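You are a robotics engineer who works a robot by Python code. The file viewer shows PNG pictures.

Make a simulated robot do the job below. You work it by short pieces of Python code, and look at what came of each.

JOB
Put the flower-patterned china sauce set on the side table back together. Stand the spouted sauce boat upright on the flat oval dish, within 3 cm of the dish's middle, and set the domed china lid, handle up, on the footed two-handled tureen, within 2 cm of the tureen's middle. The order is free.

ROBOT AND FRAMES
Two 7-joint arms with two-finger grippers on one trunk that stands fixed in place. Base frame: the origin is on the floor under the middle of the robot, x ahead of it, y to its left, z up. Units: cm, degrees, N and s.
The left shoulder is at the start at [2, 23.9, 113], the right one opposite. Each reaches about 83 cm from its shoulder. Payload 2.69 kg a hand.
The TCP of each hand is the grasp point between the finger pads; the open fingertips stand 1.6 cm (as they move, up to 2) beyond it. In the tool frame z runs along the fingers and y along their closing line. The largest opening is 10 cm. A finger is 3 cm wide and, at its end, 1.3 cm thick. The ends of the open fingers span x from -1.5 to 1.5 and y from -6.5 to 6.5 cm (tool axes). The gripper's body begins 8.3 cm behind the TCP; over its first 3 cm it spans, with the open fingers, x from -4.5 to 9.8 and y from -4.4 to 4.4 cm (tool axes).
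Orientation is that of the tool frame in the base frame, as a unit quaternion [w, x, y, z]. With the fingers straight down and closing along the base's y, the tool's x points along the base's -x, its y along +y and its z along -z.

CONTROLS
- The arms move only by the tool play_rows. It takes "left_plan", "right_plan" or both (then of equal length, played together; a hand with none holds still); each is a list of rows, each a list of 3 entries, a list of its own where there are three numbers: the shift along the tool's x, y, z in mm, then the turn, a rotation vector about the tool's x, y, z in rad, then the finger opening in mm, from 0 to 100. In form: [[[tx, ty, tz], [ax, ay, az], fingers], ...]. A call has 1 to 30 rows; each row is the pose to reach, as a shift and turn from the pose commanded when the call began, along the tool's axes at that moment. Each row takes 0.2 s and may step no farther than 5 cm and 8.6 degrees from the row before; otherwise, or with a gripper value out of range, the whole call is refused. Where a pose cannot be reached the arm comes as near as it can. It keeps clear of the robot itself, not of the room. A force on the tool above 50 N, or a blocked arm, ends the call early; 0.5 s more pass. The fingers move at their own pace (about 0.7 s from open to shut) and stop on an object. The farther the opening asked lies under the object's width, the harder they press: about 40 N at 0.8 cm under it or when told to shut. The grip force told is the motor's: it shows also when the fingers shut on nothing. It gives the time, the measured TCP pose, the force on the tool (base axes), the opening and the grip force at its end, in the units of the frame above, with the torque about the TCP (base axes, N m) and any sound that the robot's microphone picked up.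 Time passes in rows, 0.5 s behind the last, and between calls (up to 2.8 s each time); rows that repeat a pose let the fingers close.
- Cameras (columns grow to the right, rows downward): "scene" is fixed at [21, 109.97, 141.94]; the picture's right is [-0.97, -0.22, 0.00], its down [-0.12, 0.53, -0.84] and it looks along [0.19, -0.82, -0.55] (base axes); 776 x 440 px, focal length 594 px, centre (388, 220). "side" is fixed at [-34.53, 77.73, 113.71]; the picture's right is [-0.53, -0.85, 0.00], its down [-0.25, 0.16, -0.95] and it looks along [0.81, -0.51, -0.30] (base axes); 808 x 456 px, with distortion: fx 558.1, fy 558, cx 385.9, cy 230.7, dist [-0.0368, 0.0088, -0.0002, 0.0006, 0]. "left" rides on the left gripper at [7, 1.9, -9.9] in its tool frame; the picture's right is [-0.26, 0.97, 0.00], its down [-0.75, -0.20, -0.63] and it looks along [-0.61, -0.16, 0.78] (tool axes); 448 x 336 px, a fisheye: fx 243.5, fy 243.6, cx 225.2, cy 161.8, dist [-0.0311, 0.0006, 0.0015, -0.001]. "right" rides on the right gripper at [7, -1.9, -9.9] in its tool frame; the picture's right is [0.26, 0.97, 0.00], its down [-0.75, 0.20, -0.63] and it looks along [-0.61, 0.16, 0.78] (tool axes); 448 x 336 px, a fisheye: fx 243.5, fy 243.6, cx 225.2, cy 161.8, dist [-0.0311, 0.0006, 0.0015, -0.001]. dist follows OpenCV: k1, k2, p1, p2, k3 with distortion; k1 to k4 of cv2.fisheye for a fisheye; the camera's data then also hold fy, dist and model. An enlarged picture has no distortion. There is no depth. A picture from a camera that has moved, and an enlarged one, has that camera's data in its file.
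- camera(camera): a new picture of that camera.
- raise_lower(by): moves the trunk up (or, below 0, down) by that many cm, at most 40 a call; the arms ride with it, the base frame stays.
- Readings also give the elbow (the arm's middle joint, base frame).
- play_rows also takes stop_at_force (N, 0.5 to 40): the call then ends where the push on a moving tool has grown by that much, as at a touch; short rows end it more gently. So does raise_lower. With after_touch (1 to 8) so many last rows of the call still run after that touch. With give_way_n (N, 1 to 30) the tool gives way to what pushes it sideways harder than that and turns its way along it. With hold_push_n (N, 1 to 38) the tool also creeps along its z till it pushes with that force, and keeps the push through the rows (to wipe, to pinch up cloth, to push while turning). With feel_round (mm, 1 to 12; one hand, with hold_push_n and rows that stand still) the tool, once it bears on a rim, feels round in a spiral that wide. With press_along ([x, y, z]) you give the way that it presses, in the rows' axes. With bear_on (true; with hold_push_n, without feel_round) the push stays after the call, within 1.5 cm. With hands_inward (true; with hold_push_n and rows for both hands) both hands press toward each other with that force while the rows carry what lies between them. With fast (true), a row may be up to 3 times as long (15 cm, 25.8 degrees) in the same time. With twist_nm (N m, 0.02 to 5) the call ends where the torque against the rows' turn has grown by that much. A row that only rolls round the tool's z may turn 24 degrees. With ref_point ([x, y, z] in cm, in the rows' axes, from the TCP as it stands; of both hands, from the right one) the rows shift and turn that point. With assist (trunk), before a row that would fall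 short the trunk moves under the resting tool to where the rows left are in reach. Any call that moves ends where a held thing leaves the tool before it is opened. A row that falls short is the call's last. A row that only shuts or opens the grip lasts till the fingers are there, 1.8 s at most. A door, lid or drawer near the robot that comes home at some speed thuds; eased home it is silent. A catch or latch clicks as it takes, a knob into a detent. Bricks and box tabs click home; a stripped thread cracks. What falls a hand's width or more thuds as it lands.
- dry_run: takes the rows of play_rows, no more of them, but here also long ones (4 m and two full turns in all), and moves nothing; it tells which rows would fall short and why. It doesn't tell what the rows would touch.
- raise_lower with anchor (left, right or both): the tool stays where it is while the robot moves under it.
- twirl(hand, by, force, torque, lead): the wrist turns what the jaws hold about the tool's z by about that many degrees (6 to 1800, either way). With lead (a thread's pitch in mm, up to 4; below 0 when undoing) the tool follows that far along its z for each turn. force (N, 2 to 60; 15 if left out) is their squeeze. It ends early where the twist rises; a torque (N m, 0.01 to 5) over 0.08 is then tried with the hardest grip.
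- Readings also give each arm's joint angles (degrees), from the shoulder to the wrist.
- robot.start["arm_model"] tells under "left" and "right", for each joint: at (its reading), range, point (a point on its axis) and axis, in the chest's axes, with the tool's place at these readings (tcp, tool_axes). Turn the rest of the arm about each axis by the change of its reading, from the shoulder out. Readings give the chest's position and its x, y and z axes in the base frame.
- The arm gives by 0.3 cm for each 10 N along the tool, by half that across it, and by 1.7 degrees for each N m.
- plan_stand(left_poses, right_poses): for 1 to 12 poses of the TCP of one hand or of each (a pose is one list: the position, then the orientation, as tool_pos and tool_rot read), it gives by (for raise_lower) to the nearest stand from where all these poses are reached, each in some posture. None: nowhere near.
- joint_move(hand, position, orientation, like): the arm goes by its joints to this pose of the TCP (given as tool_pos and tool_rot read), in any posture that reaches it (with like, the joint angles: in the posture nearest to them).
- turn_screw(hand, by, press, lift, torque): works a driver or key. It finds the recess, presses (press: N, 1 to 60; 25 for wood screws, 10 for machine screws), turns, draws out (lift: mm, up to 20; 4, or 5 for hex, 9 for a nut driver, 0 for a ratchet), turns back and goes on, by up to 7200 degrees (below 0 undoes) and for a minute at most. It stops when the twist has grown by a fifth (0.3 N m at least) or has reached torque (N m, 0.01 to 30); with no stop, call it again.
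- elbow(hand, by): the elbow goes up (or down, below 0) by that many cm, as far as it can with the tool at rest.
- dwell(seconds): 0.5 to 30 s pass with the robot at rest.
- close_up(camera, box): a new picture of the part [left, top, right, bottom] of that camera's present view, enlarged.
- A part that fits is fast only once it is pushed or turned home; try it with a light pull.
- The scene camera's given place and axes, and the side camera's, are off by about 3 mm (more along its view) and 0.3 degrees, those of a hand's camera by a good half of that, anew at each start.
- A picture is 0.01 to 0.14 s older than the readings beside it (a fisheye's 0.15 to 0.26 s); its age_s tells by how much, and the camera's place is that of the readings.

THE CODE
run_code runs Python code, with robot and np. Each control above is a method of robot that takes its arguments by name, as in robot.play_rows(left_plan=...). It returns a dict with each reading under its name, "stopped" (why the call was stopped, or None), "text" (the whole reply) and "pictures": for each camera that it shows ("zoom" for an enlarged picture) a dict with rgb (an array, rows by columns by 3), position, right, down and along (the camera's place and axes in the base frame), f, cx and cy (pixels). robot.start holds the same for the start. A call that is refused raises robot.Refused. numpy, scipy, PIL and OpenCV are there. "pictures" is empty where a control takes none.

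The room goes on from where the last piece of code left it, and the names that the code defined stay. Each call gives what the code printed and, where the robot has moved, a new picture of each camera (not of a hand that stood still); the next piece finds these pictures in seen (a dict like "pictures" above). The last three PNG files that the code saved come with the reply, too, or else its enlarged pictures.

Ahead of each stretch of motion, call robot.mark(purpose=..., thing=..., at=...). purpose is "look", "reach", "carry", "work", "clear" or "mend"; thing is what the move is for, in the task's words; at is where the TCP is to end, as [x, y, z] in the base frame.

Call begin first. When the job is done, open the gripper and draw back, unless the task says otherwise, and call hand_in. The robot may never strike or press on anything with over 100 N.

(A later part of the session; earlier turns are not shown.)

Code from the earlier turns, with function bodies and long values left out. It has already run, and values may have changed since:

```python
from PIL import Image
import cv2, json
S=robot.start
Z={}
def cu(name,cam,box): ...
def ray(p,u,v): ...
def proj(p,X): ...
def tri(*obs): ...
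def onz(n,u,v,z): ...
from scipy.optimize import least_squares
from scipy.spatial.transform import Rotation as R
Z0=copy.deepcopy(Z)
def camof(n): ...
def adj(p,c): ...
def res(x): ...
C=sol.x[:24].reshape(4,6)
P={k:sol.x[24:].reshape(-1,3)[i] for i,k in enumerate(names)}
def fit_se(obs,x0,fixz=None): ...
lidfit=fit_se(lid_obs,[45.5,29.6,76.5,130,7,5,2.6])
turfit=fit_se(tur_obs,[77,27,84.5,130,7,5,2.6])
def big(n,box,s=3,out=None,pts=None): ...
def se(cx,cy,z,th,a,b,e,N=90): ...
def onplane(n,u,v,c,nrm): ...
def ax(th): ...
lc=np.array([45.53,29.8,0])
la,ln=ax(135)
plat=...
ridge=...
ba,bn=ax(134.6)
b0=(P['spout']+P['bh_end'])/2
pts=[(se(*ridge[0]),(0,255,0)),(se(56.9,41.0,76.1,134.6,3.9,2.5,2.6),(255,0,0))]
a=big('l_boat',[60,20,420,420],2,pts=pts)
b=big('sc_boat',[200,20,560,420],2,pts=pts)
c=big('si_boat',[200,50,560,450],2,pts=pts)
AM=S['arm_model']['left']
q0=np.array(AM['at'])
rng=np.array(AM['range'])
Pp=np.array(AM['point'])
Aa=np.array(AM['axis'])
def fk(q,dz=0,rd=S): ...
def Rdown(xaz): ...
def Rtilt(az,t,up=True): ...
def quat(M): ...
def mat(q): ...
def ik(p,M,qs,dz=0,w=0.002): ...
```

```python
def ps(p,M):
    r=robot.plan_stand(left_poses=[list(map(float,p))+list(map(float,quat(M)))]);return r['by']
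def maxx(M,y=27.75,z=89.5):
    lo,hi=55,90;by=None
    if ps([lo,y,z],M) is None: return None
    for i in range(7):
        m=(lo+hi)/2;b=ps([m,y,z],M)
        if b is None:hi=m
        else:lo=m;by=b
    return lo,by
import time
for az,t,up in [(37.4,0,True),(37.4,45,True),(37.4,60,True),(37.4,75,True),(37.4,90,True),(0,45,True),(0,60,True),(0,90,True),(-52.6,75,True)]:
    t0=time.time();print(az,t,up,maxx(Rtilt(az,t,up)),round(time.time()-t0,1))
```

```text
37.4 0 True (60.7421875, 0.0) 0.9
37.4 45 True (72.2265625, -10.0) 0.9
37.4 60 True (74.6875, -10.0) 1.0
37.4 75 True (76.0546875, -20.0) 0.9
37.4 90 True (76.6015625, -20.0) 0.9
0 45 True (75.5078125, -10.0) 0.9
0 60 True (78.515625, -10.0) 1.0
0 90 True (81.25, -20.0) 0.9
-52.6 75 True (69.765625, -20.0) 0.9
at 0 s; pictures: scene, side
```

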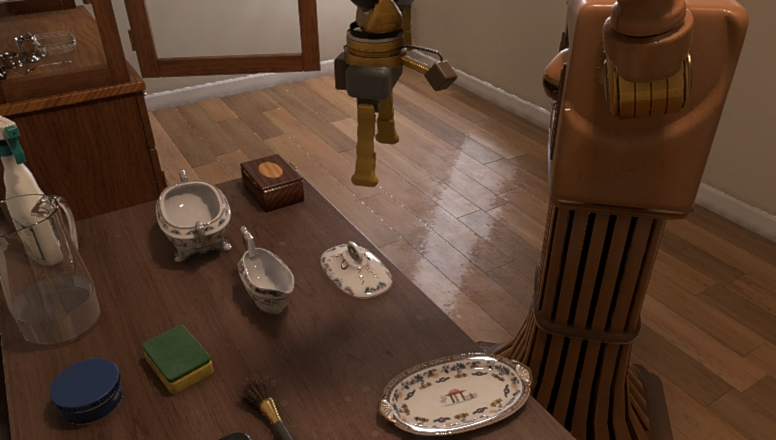

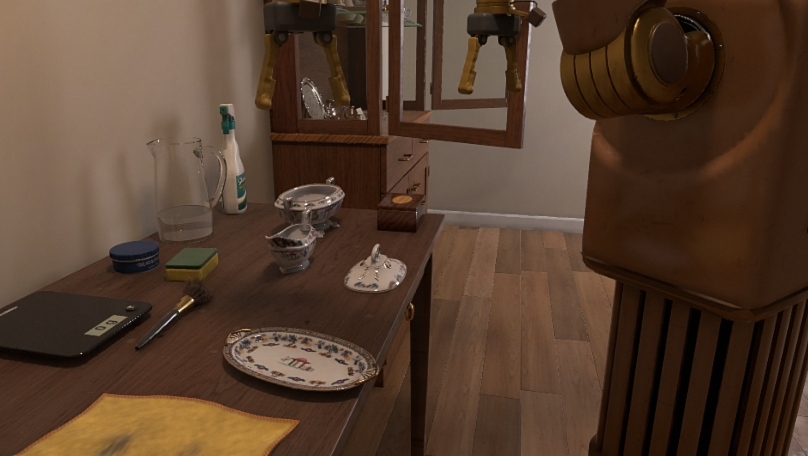

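```python
cur=S
def pose(rd=None):
    rd=rd or cur;return np.array(rd['left_tool_pos']),mat(rd['left_tool_rot'])
def row(p,M,g,base=None):
    p0,M0=base or pose()
    return [list(map(float,10*M0.T@(np.array(p)-p0))),list(map(float,R.from_matrix(M0.T@M).as_rotvec())),float(g)]
for x in (60,62,63,64,66,70):
    r=robot.dry_run(left_plan=[row([x,27.75,92.5],Rdown(180),100)]);print(x,r['text'])
for x in (74,76,77,78,80):
    r=robot.dry_run(left_plan=[row([x,27.75,102.5],Rtilt(37.4,60,False),100)]);print(x,r['text'])
print(r.keys())
```

```text
60 every row is in reach
62 every row is in reach
63 every row is in reach
64 every row is in reach
66 left hand would fall short: row 1 (row 1: the arm is stretched; short by 2.0 cm and 0.0 degrees; no clear posture reaches the last pose from here; it does with the tool turned by [21.0, -21.0, 0.0] degrees about the base axes; with assist the robot looks for a place from which the rows are in reach)
70 left hand would fall short: row 1 (row 1: the arm is stretched; short by 7.3 cm and 0.0 degrees; no clear posture reaches the last pose from here; it does with the tool turned by [0.0, -30.0, 0.0] degrees about the base axes; with assist the robot looks for a place from which the rows are in reach)
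74 left hand would fall short: row 1 (row 1: the arm would meet the robot's body; short by 9.4 cm and 16.0 degrees; another posture of the arm reaches the last pose; with assist the robot looks for a place from which the rows are in reach)
76 left hand would fall short: row 1 (row 1: the arm would meet the robot's body; short by 8.5 cm and 14.0 degrees; another posture of the arm reaches the last pose; with assist the robot looks for a place from which the rows are in reach)
77 left hand would fall short: row 1 (row 1: the arm would meet the robot's body; short by 8.2 cm and 13.0 degrees; another posture of the arm reaches the last pose; with assist the robot looks for a place from which the rows are in reach)
78 left hand would fall short: row 1 (row 1: the arm would meet the robot's body; short by 6.5 cm and 10.0 degrees; another posture of the arm reaches the last pose; with assist the robot looks for a place from which the rows are in reach)
80 left hand would fall short: row 1 (row 1: the arm would meet the other arm; short by 4.4 cm and 7.0 degrees; no clear posture reaches the last pose from here; with assist the robot looks for a place from which the rows are in reach)
dict_keys(['stopped', 'text', 'left hand would fall short', 'pictures'])
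at 0 s; pictures: scene, side
```

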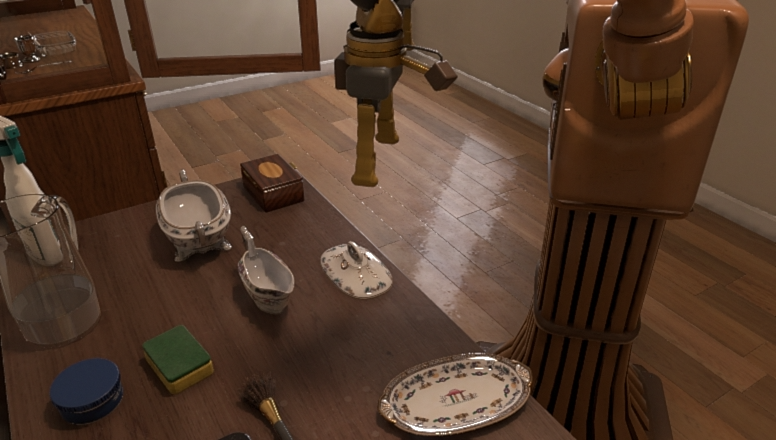

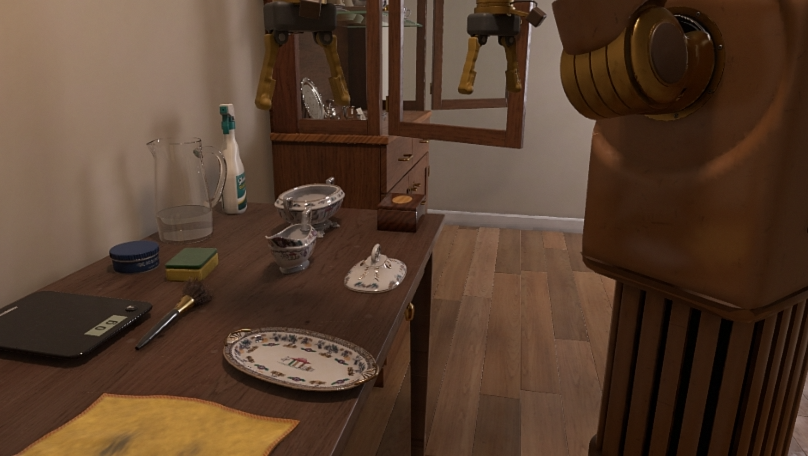

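```python
rp0=(np.array(S['right_tool_pos']),mat(S['right_tool_rot']))
def dry(way,dz=13,rt=[38,-22,109]):
    L=[row(np.array(p)+[0,0,dz],M,100) for p,M in way]
    Rr=[row(rt,rp0[1],100,rp0)]*len(L)
    return robot.dry_run(left_plan=L,right_plan=Rr)['text']
for xa2 in (210.4,30.4):
  for up in (True,False):
    way=[([57.3,40.7,90],Rdown(134.6)),([57.3,40.7,81],Rdown(134.6)),([57.3,40.7,88],Rdown(134.6)),([24.2,54,88],Rdown(xa2)),([24.2,54,81.5],Rdown(xa2)),([24.2,54,92],Rdown(xa2)),
     ([33,40,92],Rdown(125 if xa2>200 else 40) if up else Rdown(200 if xa2>200 else 130)),
     ([43.5,27.8,86],Rtilt(45,65,up)),([45.5,29.8,81],Rtilt(45,65,up)),([46,29.8,90],Rtilt(45,65,up)),([60,29,95],Rtilt(41,65,up)),([77.05,27.75,94],Rtilt(37.4,65,up)),([77.05,27.75,89.5],Rtilt(37.4,65,up))]
    print(xa2,up,dry(way))
    q=q0.copy();pp,Mp=pose();pp=pp-[0,0,13]
    for p,M in way:
        rv=R.from_matrix(Mp.T@M).as_rotvec()
        for s in np.linspace(0,1,6)[1:]:
            q,e=ik(pp+(np.array(p)-pp)*s-[1,0,0],Mp@R.from_rotvec(rv*s).as_matrix(),q,-13)
        pp,Mp=np.array(p),M;print('   ',p,q.round(0),round(e,2))
```

```text
210.4 True left hand would fall short: row 8 (row 8: the arm would meet the robot's body; short by 9.5 cm and 56.0 degrees; another posture of the arm reaches the last pose; with assist the robot looks for a place from which the rows are in reach)
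    [57.3, 40.7, 90] [128.  17.  -3.  55.  -9. -72. -58.] 0.0
    [57.3, 40.7, 81] [121.  18.  -2.  59.  -9. -61. -58.] 0.0
    [57.3, 40.7, 88] [127.  18.  -3.  56.  -9. -70. -58.] 0.0
    [24.2, 54, 88] [166.  17. -53. 116.   3. -42. -27.] 0.0
    [24.2, 54, 81.5] [160.  24. -51. 118.   3. -31. -27.] 0.0
    [24.2, 54, 92] [168.  13. -54. 114.   2. -49. -27.] 0.0
    [33, 40, 92] [170.  10. -25. 120.  -6. -47. -77.] 0.0
    [43.5, 27.8, 86] [ 147.  -23.   10.  135. -112.  -50.   -2.] 0.0
    [45.5, 29.8, 81] [ 134.  -21.    3.  129. -119.  -53.    4.] 0.0
    [46, 29.8, 90] [ 152.  -20.    5.  132. -112.  -44.  -11.] 0.0
    [60, 29, 95] [144. -15.  -1. 102. -97. -35. -43.] 0.0
    [77.05, 27.75, 94] [113.  -5.   7.  43. -79. -43. -87.] 0.0
    [77.05, 27.75, 89.5] [109.  -6.   4.  43. -81. -41. -81.] 0.0
210.4 False every row is in reach
    [57.3, 40.7, 90] [128.  17.  -3.  55.  -9. -72. -58.] 0.0
    [57.3, 40.7, 81] [121.  18.  -2.  59.  -9. -61. -58.] 0.0
    [57.3, 40.7, 88] [127.  18.  -3.  56.  -9. -70. -58.] 0.0
    [24.2, 54, 88] [166.  17. -53. 116.   3. -42. -27.] 0.0
    [24.2, 54, 81.5] [160.  24. -51. 118.   3. -31. -27.] 0.0
    [24.2, 54, 92] [168.  13. -54. 114.   2. -49. -27.] 0.0
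    [33, 40, 92] [165.   0. -32. 120.  11. -48. -19.] 0.0
    [43.5, 27.8, 86] [147. -23.  10. 135.  68.  50.  -2.] 0.0
    [45.5, 29.8, 81] [134. -21.   3. 129.  61.  53.   4.] 0.0
    [46, 29.8, 90] [152. -20.   5. 132.  68.  44. -11.] 0.0
    [60, 29, 95] [144. -15.  -1. 102.  83.  35. -43.] 0.0
    [77.05, 27.75, 94] [113.  -5.   7.  43. 101.  43. -87.] 0.0
    [77.05, 27.75, 89.5] [109.  -6.   4.  43.  99.  41. -81.] 0.0
30.4 True left hand would fall short: row 4, 5, 6, 7, 8 (row 4: joint 1, 7 at its end (1 is at the shoulder); short by 4.1 cm and 12.0 degrees; another posture of the arm reaches the last pose; with assist the robot looks for a place from which the rows are in reach)
    [57.3, 40.7, 90] [128.  17.  -3.  55.  -9. -72. -58.] 0.0
    [57.3, 40.7, 81] [121.  18.  -2.  59.  -9. -61. -58.] 0.0
    [57.3, 40.7, 88] [127.  18.  -3.  56.  -9. -70. -58.] 0.0
    [24.2, 54, 88] [ 170.   24.  -42.  116.  -27.  -43. -172.] 3.48
    [24.2, 54, 81.5] [ 170.   33.  -45.  119.  -33.  -34. -172.] 1.2
    [24.2, 54, 92] [ 170.   20.  -41.  112.  -24.  -51. -172.] 4.82
    [33, 40, 92] [ 168.    6.  -27.  120.   -0.  -47. -168.] 0.0
    [43.5, 27.8, 86] [ 146.  -23.    8.  138.   59.   51. -172.] 1.58
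    [45.5, 29.8, 81] [ 134.  -23.    2.  130.   59.   52. -172.] 0.39
    [46, 29.8, 90] [ 151.  -23.    0.  136.   51.   42. -172.] 2.29
    [60, 29, 95] [ 144.  -23.  -14.  110.   39.   20. -172.] 4.15
    [77.05, 27.75, 94] [111. -17. -26.  43. -38. -32. -98.] 0.0
    [77.05, 27.75, 89.5] [106. -18. -29.  43. -39. -29. -92.] 0.0
30.4 False left hand would fall short: row 4, 5, 6, 7, 8, 9, 10, 11, 12, 13 (row 4: joint 1, 7 at its end (1 is at the shoulder); short by 4.1 cm and 12.0 degrees; another posture of the arm reaches the last pose; with assist the robot looks for a place from which the rows are in reach)
    [57.3, 40.7, 90] [128.  17.  -3.  55.  -9. -72. -58.] 0.0
    [57.3, 40.7, 81] [121.  18.  -2.  59.  -9. -61. -58.] 0.0
    [57.3, 40.7, 88] [127.  18.  -3.  56.  -9. -70. -58.] 0.0
    [24.2, 54, 88] [ 170.   24.  -42.  116.  -27.  -43. -172.] 3.48
    [24.2, 54, 81.5] [ 170.   33.  -45.  119.  -33.  -34. -172.] 1.2
    [24.2, 54, 92] [ 170.   20.  -41.  112.  -24.  -51. -172.] 4.82
    [33, 40, 92] [ 155.  -12.  -43.  120.   32.  -54. -108.] 0.0
    [43.5, 27.8, 86] [ 156.  -23.  -14.  136.  164.  -18. -120.] 9.73
    [45.5, 29.8, 81] [ 141.  -23.  -20.  131.  164.  -25. -117.] 9.79
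    [46, 29.8, 90] [ 158.  -23.  -16.  131.  164.  -12. -121.] 8.2
    [60, 29, 95] [144. -19.  -5. 102.  86.  31. -42.] 0.0
    [77.05, 27.75, 94] [113.  -6.   4.  43. 104.  42. -88.] 0.0
    [77.05, 27.75, 89.5] [109.  -7.   2.  43. 102.  40. -81.] 0.0
at 0 s; pictures: scene, side
```

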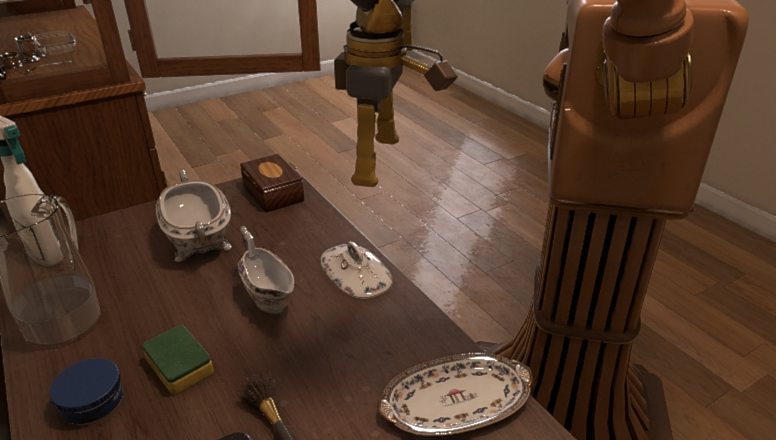

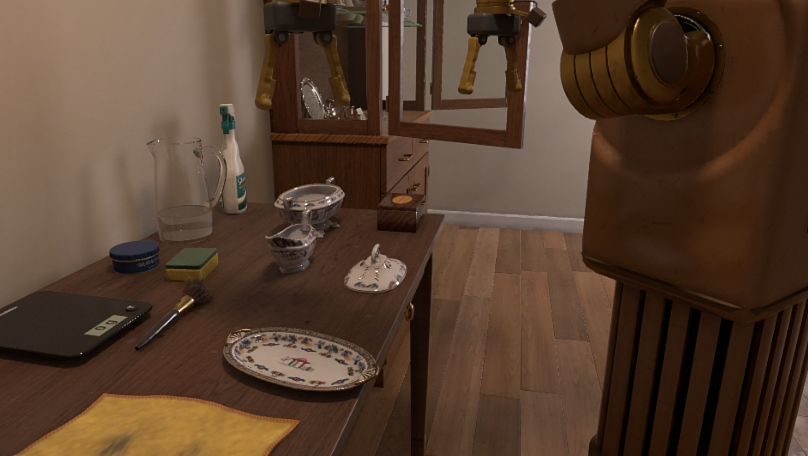

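```python
door=tri(('scene0',320,70),('side0',522,148));print('door corner',door)
from scipy.spatial.transform import Slerp
from scipy.ndimage import gaussian_filter1d
def path(way,start=None,vmax=3.2,wmax=7.0,blend=2.0,nmin=3):
    """way: list of (p,M,g). Smooth rows through the way points."""
    p0,M0,g0=start
    W=[(np.array(p0,float),M0,g0)]+[(np.array(p,float),M,g) for p,M,g in way]
    d=[0]
    for a,b in zip(W,W[1:]):
        d.append(d[-1]+max(np.linalg.norm(b[0]-a[0])/vmax,np.degrees(R.from_matrix(a[1].T@b[1]).magnitude())/wmax,1e-3))
    s=np.linspace(0,d[-1],400)
    Pw=np.stack([np.interp(s,d,[w[0][i] for w in W]) for i in range(3)],1)
    G=np.interp(s,d,[w[2] for w in W])
    Q=Slerp(d,R.from_matrix([w[1] for w in W]))(s).as_quat()
    for i in range(1,400):
        if Q[i]@Q[i-1]<0:Q[i]*=-1
    if len(W)>2 and blend>0:
        sg=blend/vmax/d[-1]*400
        def sm(A):
            E=np.vstack([2*A[0]-A[:0:-1],A,2*A[-1]-A[-2::-1]]);return gaussian_filter1d(E,sg,axis=0)[399:799]
        Pw=sm(Pw);Q=sm(Q)
    n=max(nmin,int(np.ceil(d[-1]+2)))
    v=np.minimum(1,np.minimum(np.arange(1,n+1),np.arange(n,0,-1))/3.);u=np.cumsum(v)/v.sum()*d[-1]
    f=lambda A,t:np.array([np.interp(t,s,A[:,i]) for i in range(A.shape[1])])
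    return [(f(Pw,t),R.from_quat(f(Q,t)).as_matrix(),float(np.interp(t,s,G))) for t in u]
def show(r):
    for k in('stopped','left_tool_pos','left_tool_rot','left_contact_force','left_torque','left_opening','left_gripper_force','left_joint angles','left_elbow','right_tool_pos','chest position'):print(k,r.get(k))
    for k in r:
        if k not in S and k!='pictures':print(k,r[k])
assert door[0][1]<-30 or door[0][0]>60
robot.mark(purpose='reach',thing='spouted sauce boat',at=[57.3,40.7,80.8])
cur=robot.raise_lower(by=-13);show(cur)
L=path([([57.3,40.7,90.5],Rdown(134.6),100)],start=(*pose(),100))
rp0=(np.array(cur['right_tool_pos']),mat(cur['right_tool_rot']))
Rp=path([([39,-13,rp0[0][2]],rp0[1],100)],start=(*rp0,100),nmin=len(L))
print(len(L),len(Rp))
cur=robot.play_rows(left_plan=[row(*w) for w in L],right_plan=[row(*w,base=rp0) for w in Rp]);show(cur)
```

```text
door corner (array([ 71.57, -30.93,  90.41]), array([0.14, 0.14]))
stopped None
left_tool_pos [36.98, 45.91, 95.56]
left_tool_rot [0.0, -0.001, 1.0, -0.001]
left_contact_force [-0.3, -0.2, 0.1]
left_torque [0.03, -0.01, -0.03]
left_opening 9.98
left_gripper_force 0.0
left_joint angles [167.2, 14.1, -28.8, 103.3, -6.1, -58.2, -28.1]
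left_elbow [11.29, 33.23, 129.79]
right_tool_pos [42.4, 7.45, 95.94]
chest position [1.77, 0.04, 99.91]
9 9
stopped None
left_tool_pos [57.14, 40.69, 90.41]
left_tool_rot [0.0, 0.385, 0.923, -0.003]
left_contact_force [-0.1, -0.5, 0.0]
left_torque [0.0, -0.02, -0.03]
left_opening 9.98
left_gripper_force 0.0
left_joint angles [131.7, 18.5, -1.8, 57.7, -10.8, -71.9, -57.3]
left_elbow [26.91, 34.02, 117.79]
right_tool_pos [38.68, -13.06, 96.04]
chest position [1.77, 0.03, 99.9]
left joints allow a turn about the tool's z of [130.0, -250.0]
right joints allow a turn about the tool's z of [320.0, -70.0]
at 6 s; pictures: scene, right, left, side
```

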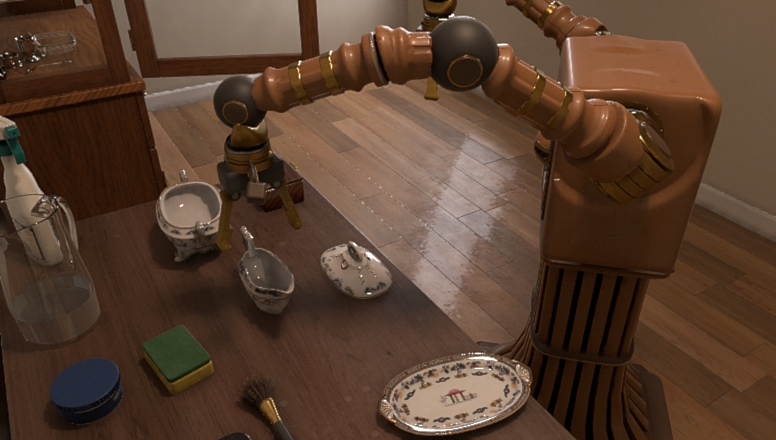

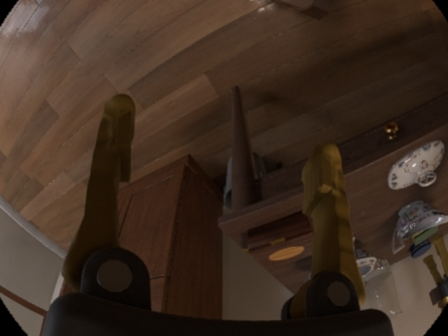

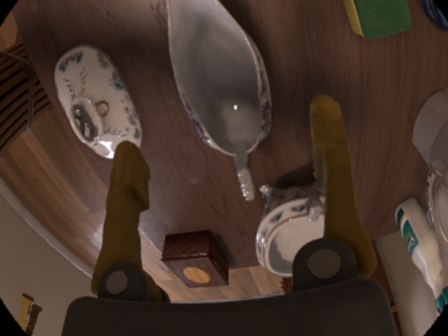

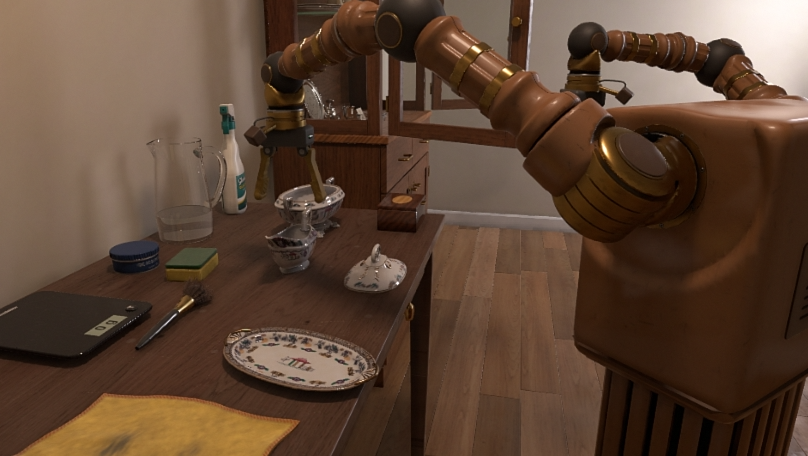

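```python
def cua(name,cam,box):
    r=robot.close_up(camera=cam,box=box);p=r['pictures']['zoom'];Z0[name]=p;Z[name]=adj(p,C[camof(name)]) if camof(name)<2 else p
cua('l1_boat','left',[120,0,330,210]);cua('l1_lid','left',[40,38,165,163]);cua('l1_tur','left',[240,175,350,285])
pts=[(se(57.3,40.7,81.1,134.6,6.3,3.75,2.5),(0,255,0)),(se(*lidfit[0]),(0,255,0)),(se(*turfit[0]),(0,255,0)),(np.array([P['bh_end'],P['twig1'],P['twig2'],P['twig3']]),(255,0,0))]
Image.fromarray(np.hstack([big(n,[0,0,448,448],1.5,pts=pts) for n in('l1_boat','l1_lid','l1_tur')])).save('o1.png')
```

```text
at 6 s; pictures: none, as the robot has not moved
```

View /workdir/runs/start0/o1.png

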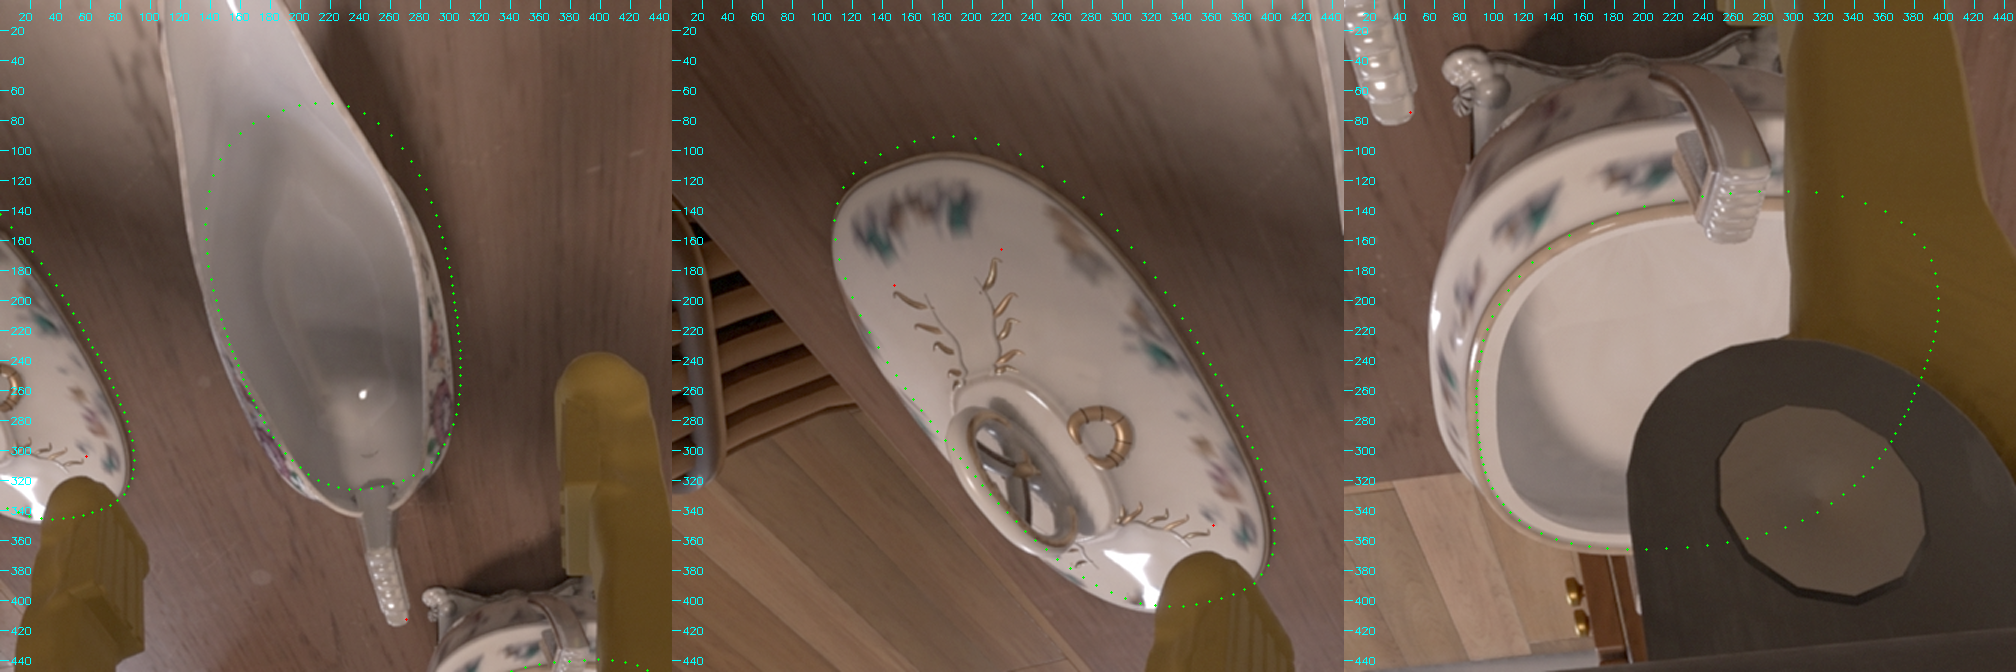

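```python
gb=np.array([57.3,40.5,80.8])
robot.mark(purpose='reach',thing='spouted sauce boat',at=list(gb))
L=path([(gb,Rdown(134.6),100)],start=(*pose(),100),vmax=2.2)
L+=[(gb,Rdown(134.6),88),(gb,Rdown(134.6),69)]
cur=robot.play_rows(left_plan=[row(*w) for w in L]);show(cur)
```

```text
stopped None
left_tool_pos [57.46, 40.66, 80.83]
left_tool_rot [-0.001, 0.386, 0.922, 0.0]
left_contact_force [0.6, -0.6, 0.0]
left_torque [0.05, -0.05, 0.01]
left_opening 7.77
left_gripper_force 29.4
left_joint angles [123.7, 19.2, -1.2, 61.5, -10.9, -60.1, -56.9]
left_elbow [29.07, 34.38, 114.31]
right_tool_pos [38.7, -13.07, 96.04]
chest position [1.78, 0.03, 99.9]
left_mean force [-0.04, 0.27, 0.45]
right_mean force [-0.23, 0.2, -0.01]
left joints allow a turn about the tool's z of [130.0, -260.0]
at 9 s; pictures: scene, left, side
```

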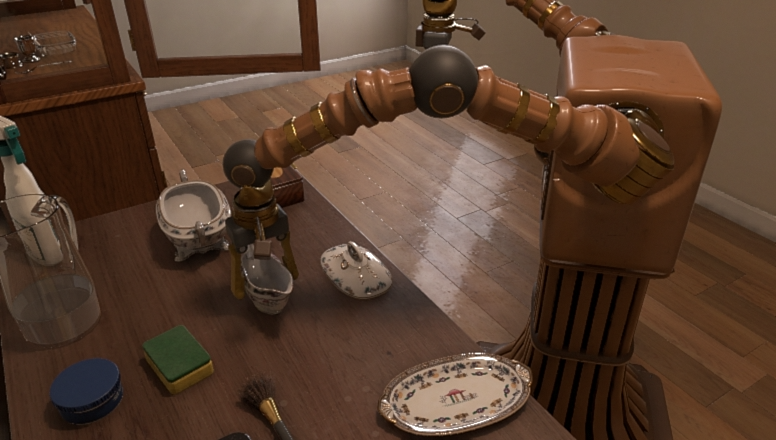

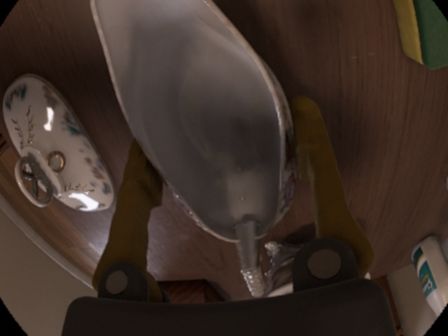

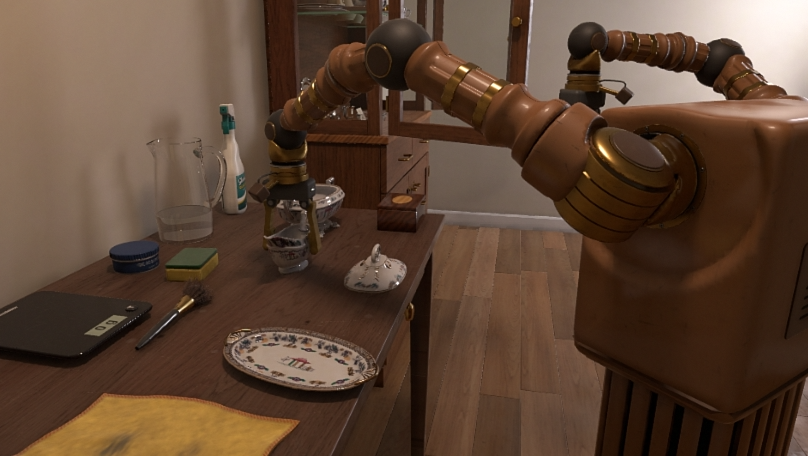

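```python
img_grasp=seen['left']['rgb'].copy()
dc=np.mean([P[k] for k in('dLa','dLb','dRa','dRb')],0);print(dc)
robot.mark(purpose='carry',thing='spouted sauce boat',at=[24.2,54.0,81.3])
L=path([([57.2,40.8,87],Rdown(134.6),69),([28,52.5,87],Rdown(207),69),([24.2,54.0,84.5],Rdown(210.4),69),([24.2,54.0,83.3],Rdown(210.4),69)],start=(*pose(),69),vmax=2.6,wmax=6,blend=1.5)
rows=[row(*w) for w in L];print(len(rows));d=robot.dry_run(left_plan=rows)['text'];print(d)
if d.startswith('every'):
    cur=robot.play_rows(left_plan=rows);show(cur)
```

```text
[24.21 53.99 77.66]
19
every row is in reach
stopped stopped in row 9 (left hand): the held thing left the tool; the commanded pose is now the measured one
left_tool_pos [46.37, 45.07, 87.1]
left_tool_rot [0.004, 0.16, 0.987, 0.001]
left_contact_force [-0.3, 0.0, -0.8]
left_torque [-0.02, 0.0, 0.0]
left_opening 6.93
left_gripper_force 0.1
left_joint angles [147.8, 20.8, -16.4, 89.8, -9.1, -52.2, -38.2]
left_elbow [20.25, 36.04, 123.79]
right_tool_pos [38.7, -13.06, 96.04]
chest position [1.77, 0.04, 99.9]
left joints allow a turn about the tool's z of [160.0, -260.0]
stopped in row 9 (left hand) the held thing left the tool; the commanded pose is now the measured one
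at 11 s; pictures: scene, left, side
```

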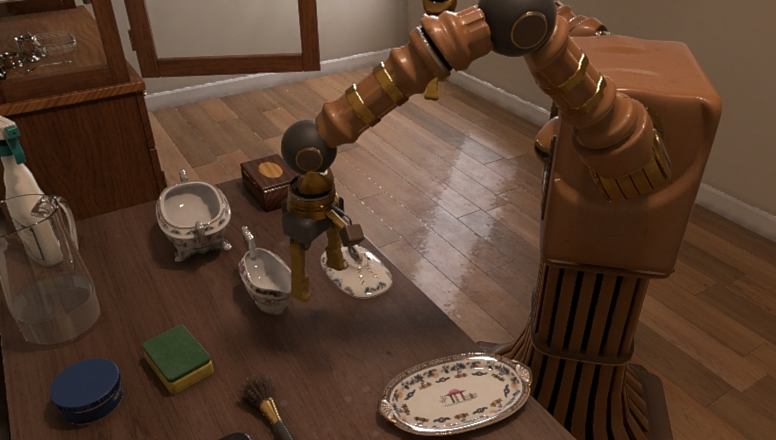

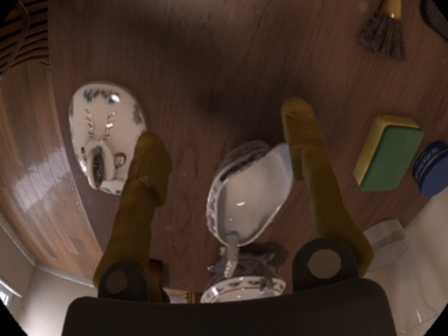

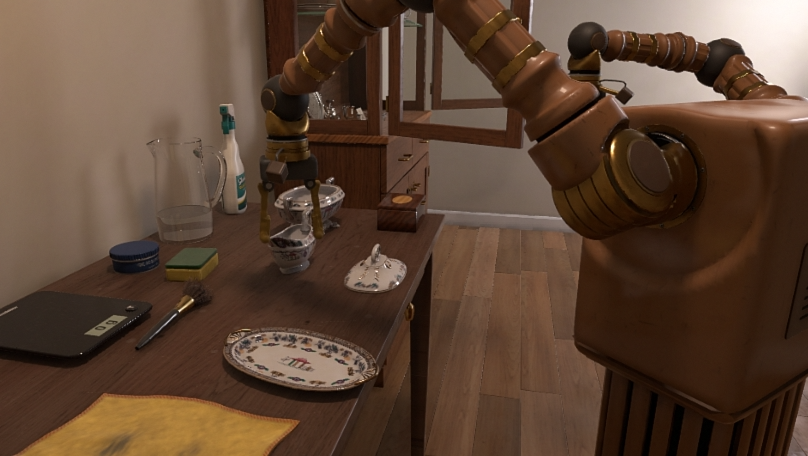

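```python
print(cur['text'])
cua('sc_boat2','scene',[220,222,315,320]);cua('si_boat2','side',[255,203,335,279]);cua('si_f','side',[245,150,345,255])
```

```text
clock: 10.6
left_tool_pos: [46.37, 45.07, 87.1]
left_tool_rot: [0.004, 0.16, 0.987, 0.001]
left_contact_force: [-0.3, 0.0, -0.8]
left_torque: [-0.02, 0.0, 0.0]
left_opening: 6.93
left_gripper_force: 0.1
left_joint angles: [147.8, 20.8, -16.4, 89.8, -9.1, -52.2, -38.2]
left_elbow: [20.25, 36.04, 123.79]
right_tool_pos: [38.7, -13.06, 96.04]
right_tool_rot: [-0.001, -0.002, 1.0, -0.002]
right_contact_force: [-0.6, -0.2, 0.2]
right_torque: [0.02, 0.04, 0.0]
right_opening: 10.02
right_gripper_force: 0.0
right_joint angles: [119.2, 36.7, 86.5, 110.5, 115.9, 94.8, -105.9]
right_elbow: [26.11, -40.66, 113.35]
left joints allow a turn about the tool's z of: [160.0, -260.0]
trunk travel left (down, up): [-22.6, 46.4]
chest position: [1.77, 0.04, 99.9]
chest axes: [[0.9999, 0.0, -0.0173], [0.0, 1.0, -0.0001], [0.0173, 0.0001, 0.9999]]
stopped in row 9 (left hand): the held thing left the tool; the commanded pose is now the measured one
at 11 s; pictures: 142_zoom.png, 143_zoom.png, 144_zoom.png
```

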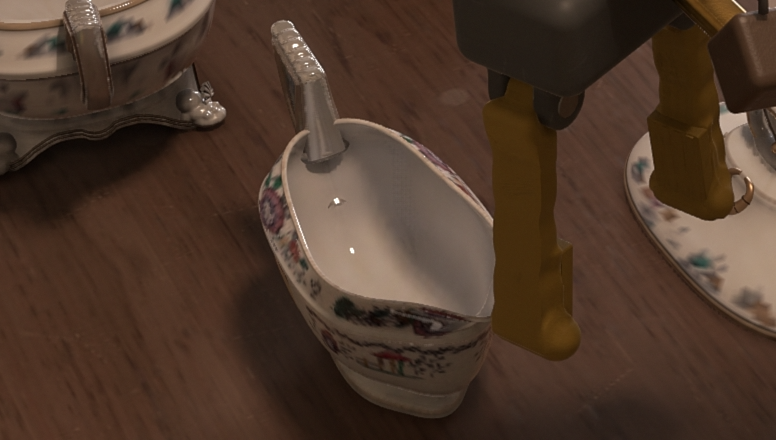

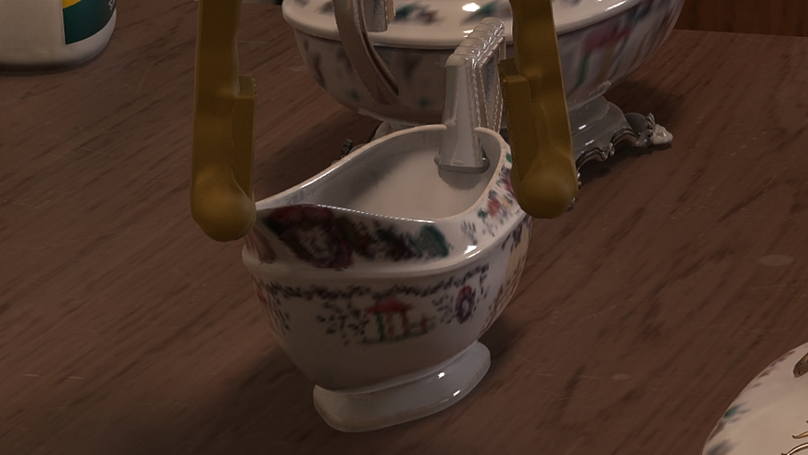

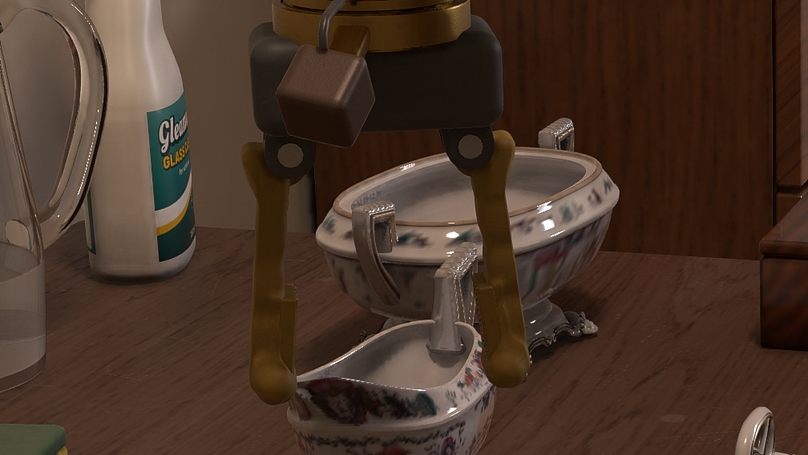

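```python
cua('si_f2','side',[250,175,330,250]);cua('sc_f2','scene',[280,225,360,305])
p,M=pose()
T=lambda A:np.array(A,float)@M.T+p
pts=[(T([[x,y,z] for x in(1.5,) for y in(-3.465,3.465) for z in np.arange(-8,2.1,1)]),(0,255,0)),(T([[1.5,-3.465,0],[1.5,3.465,0]]),(255,0,0)),(T([[-1.5,y,z] for y in(-3.465,3.465) for z in np.arange(-3,2.1,1)]),(0,200,255))]
a=big('si_f2',[200,0,620,440],2.2,pts=pts);b=big('sc_f2',[180,0,600,440],2.2,pts=pts)
Image.fromarray(np.hstack([a,b])).save('o2.png')
print('spout',tri(('sc_boat2',492,318),('si_boat',229,198))[0],'hend',tri(('sc_boat2',281,23),('si_boat2',494,20))[0],tri(('sc_boat',277,22),('si_boat',493,18))[0])
```

```text
spout [49.98 48.1  85.21] hend [63.93 33.79 85.2 ] [64.11 33.75 85.21]
at 11 s; pictures: o2.png
```

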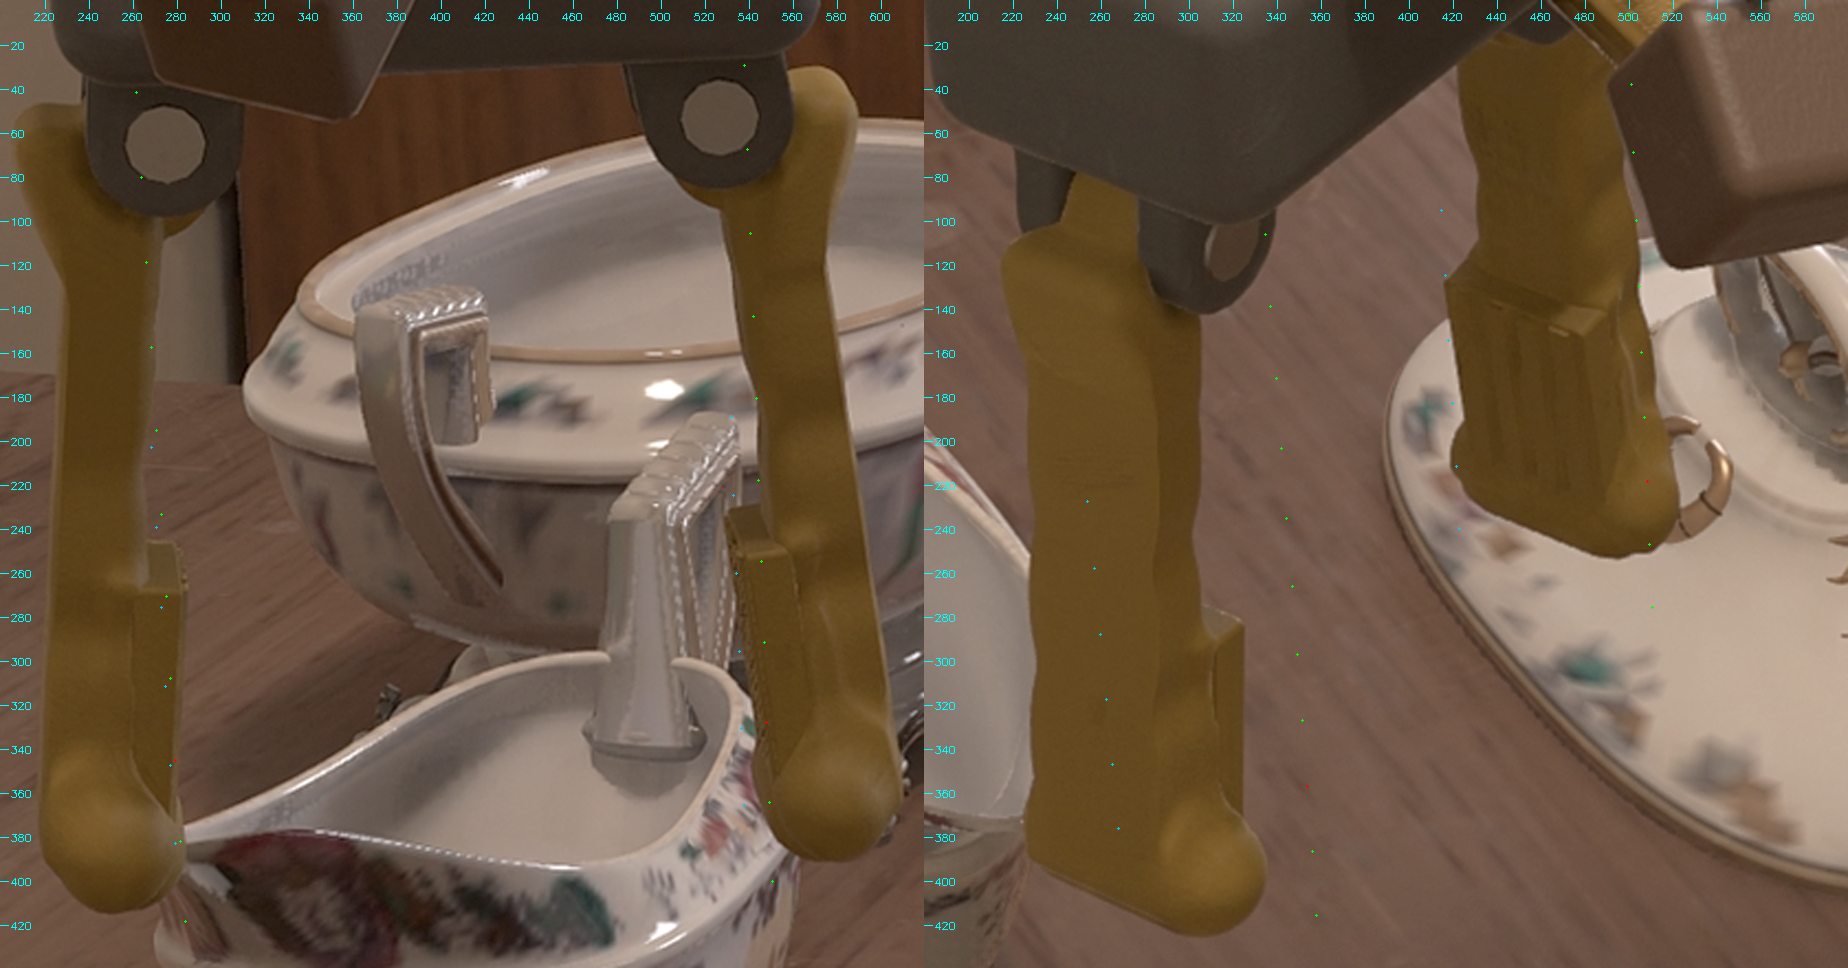

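View /workdir/runs/start0/o2.png

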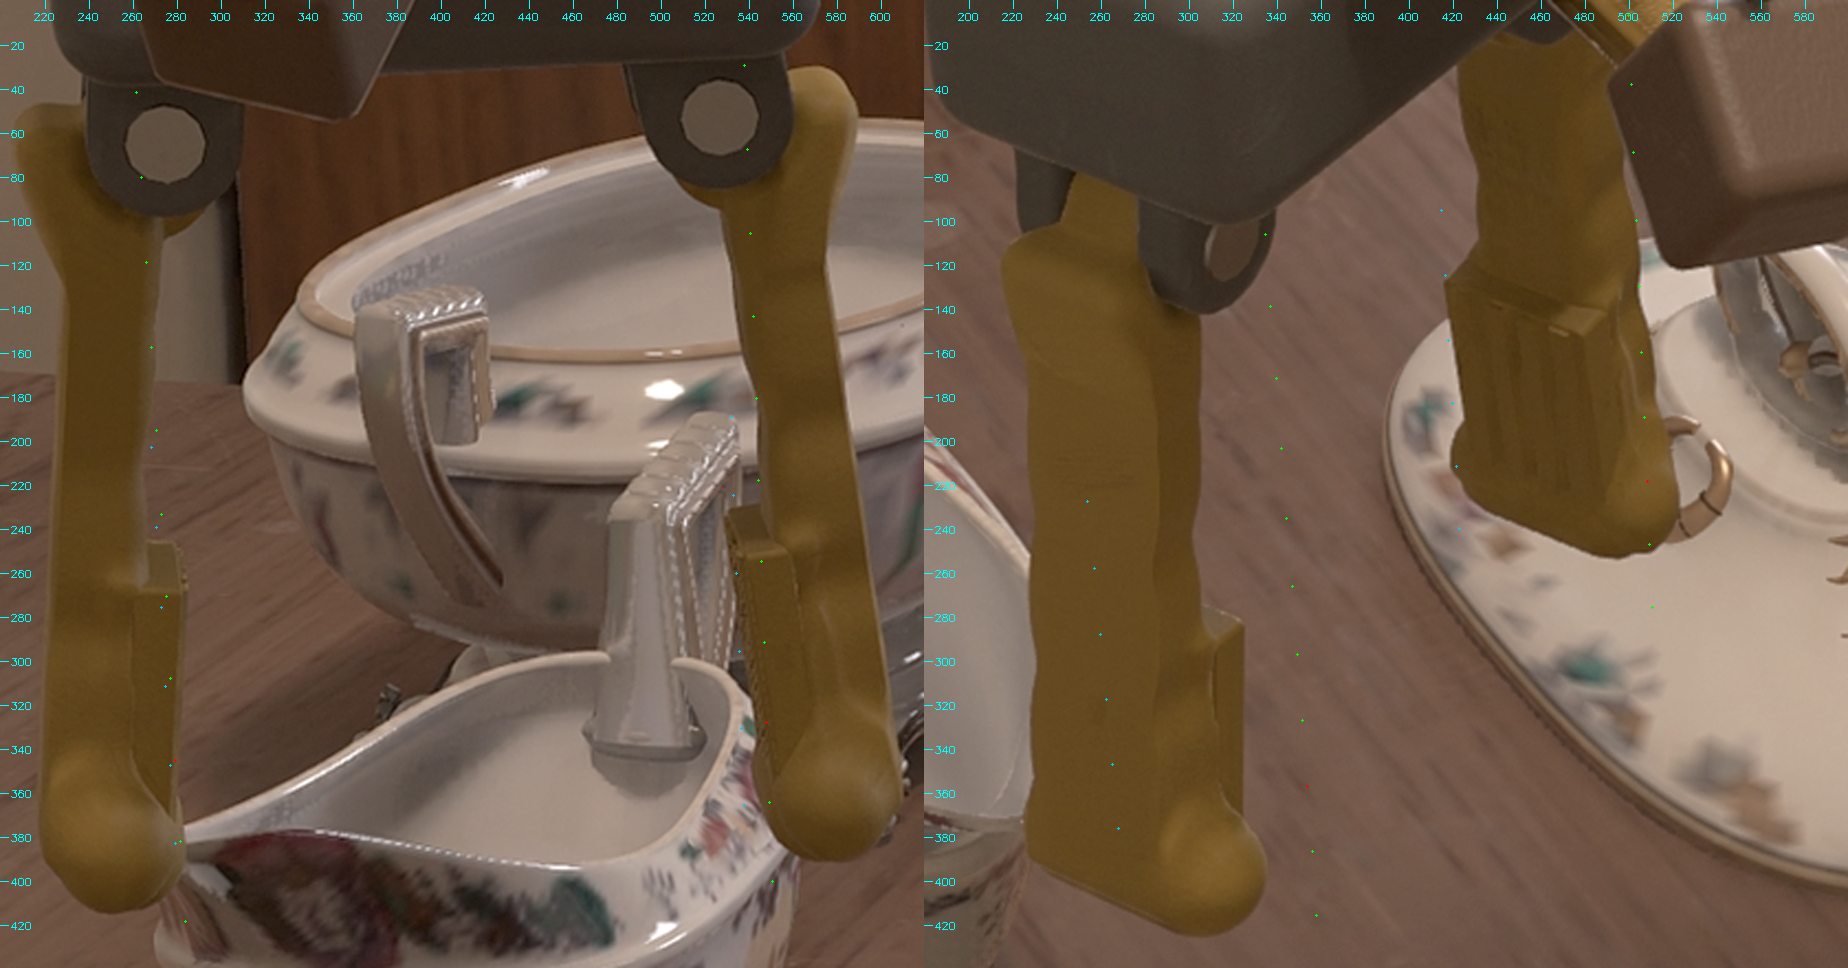

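```python
cua('l2_boat','left',[175,130,325,280]);cua('l2_lid','left',[50,75,175,200])
a=big('l2_boat',[0,0,448,448],2,pts=[(se(57.3,40.6,81.1,134.6,6.3,3.8,2.5),(0,255,0))]);b=big('l2_lid',[0,0,448,448],2,pts=[(se(*lidfit[0]),(0,255,0)),(np.array([P['twig1'],P['twig2'],P['twig3']]),(255,0,0))])
Image.fromarray(np.hstack([a,b])).save('o3.png')
```

```text
at 11 s; pictures: o3.png
```

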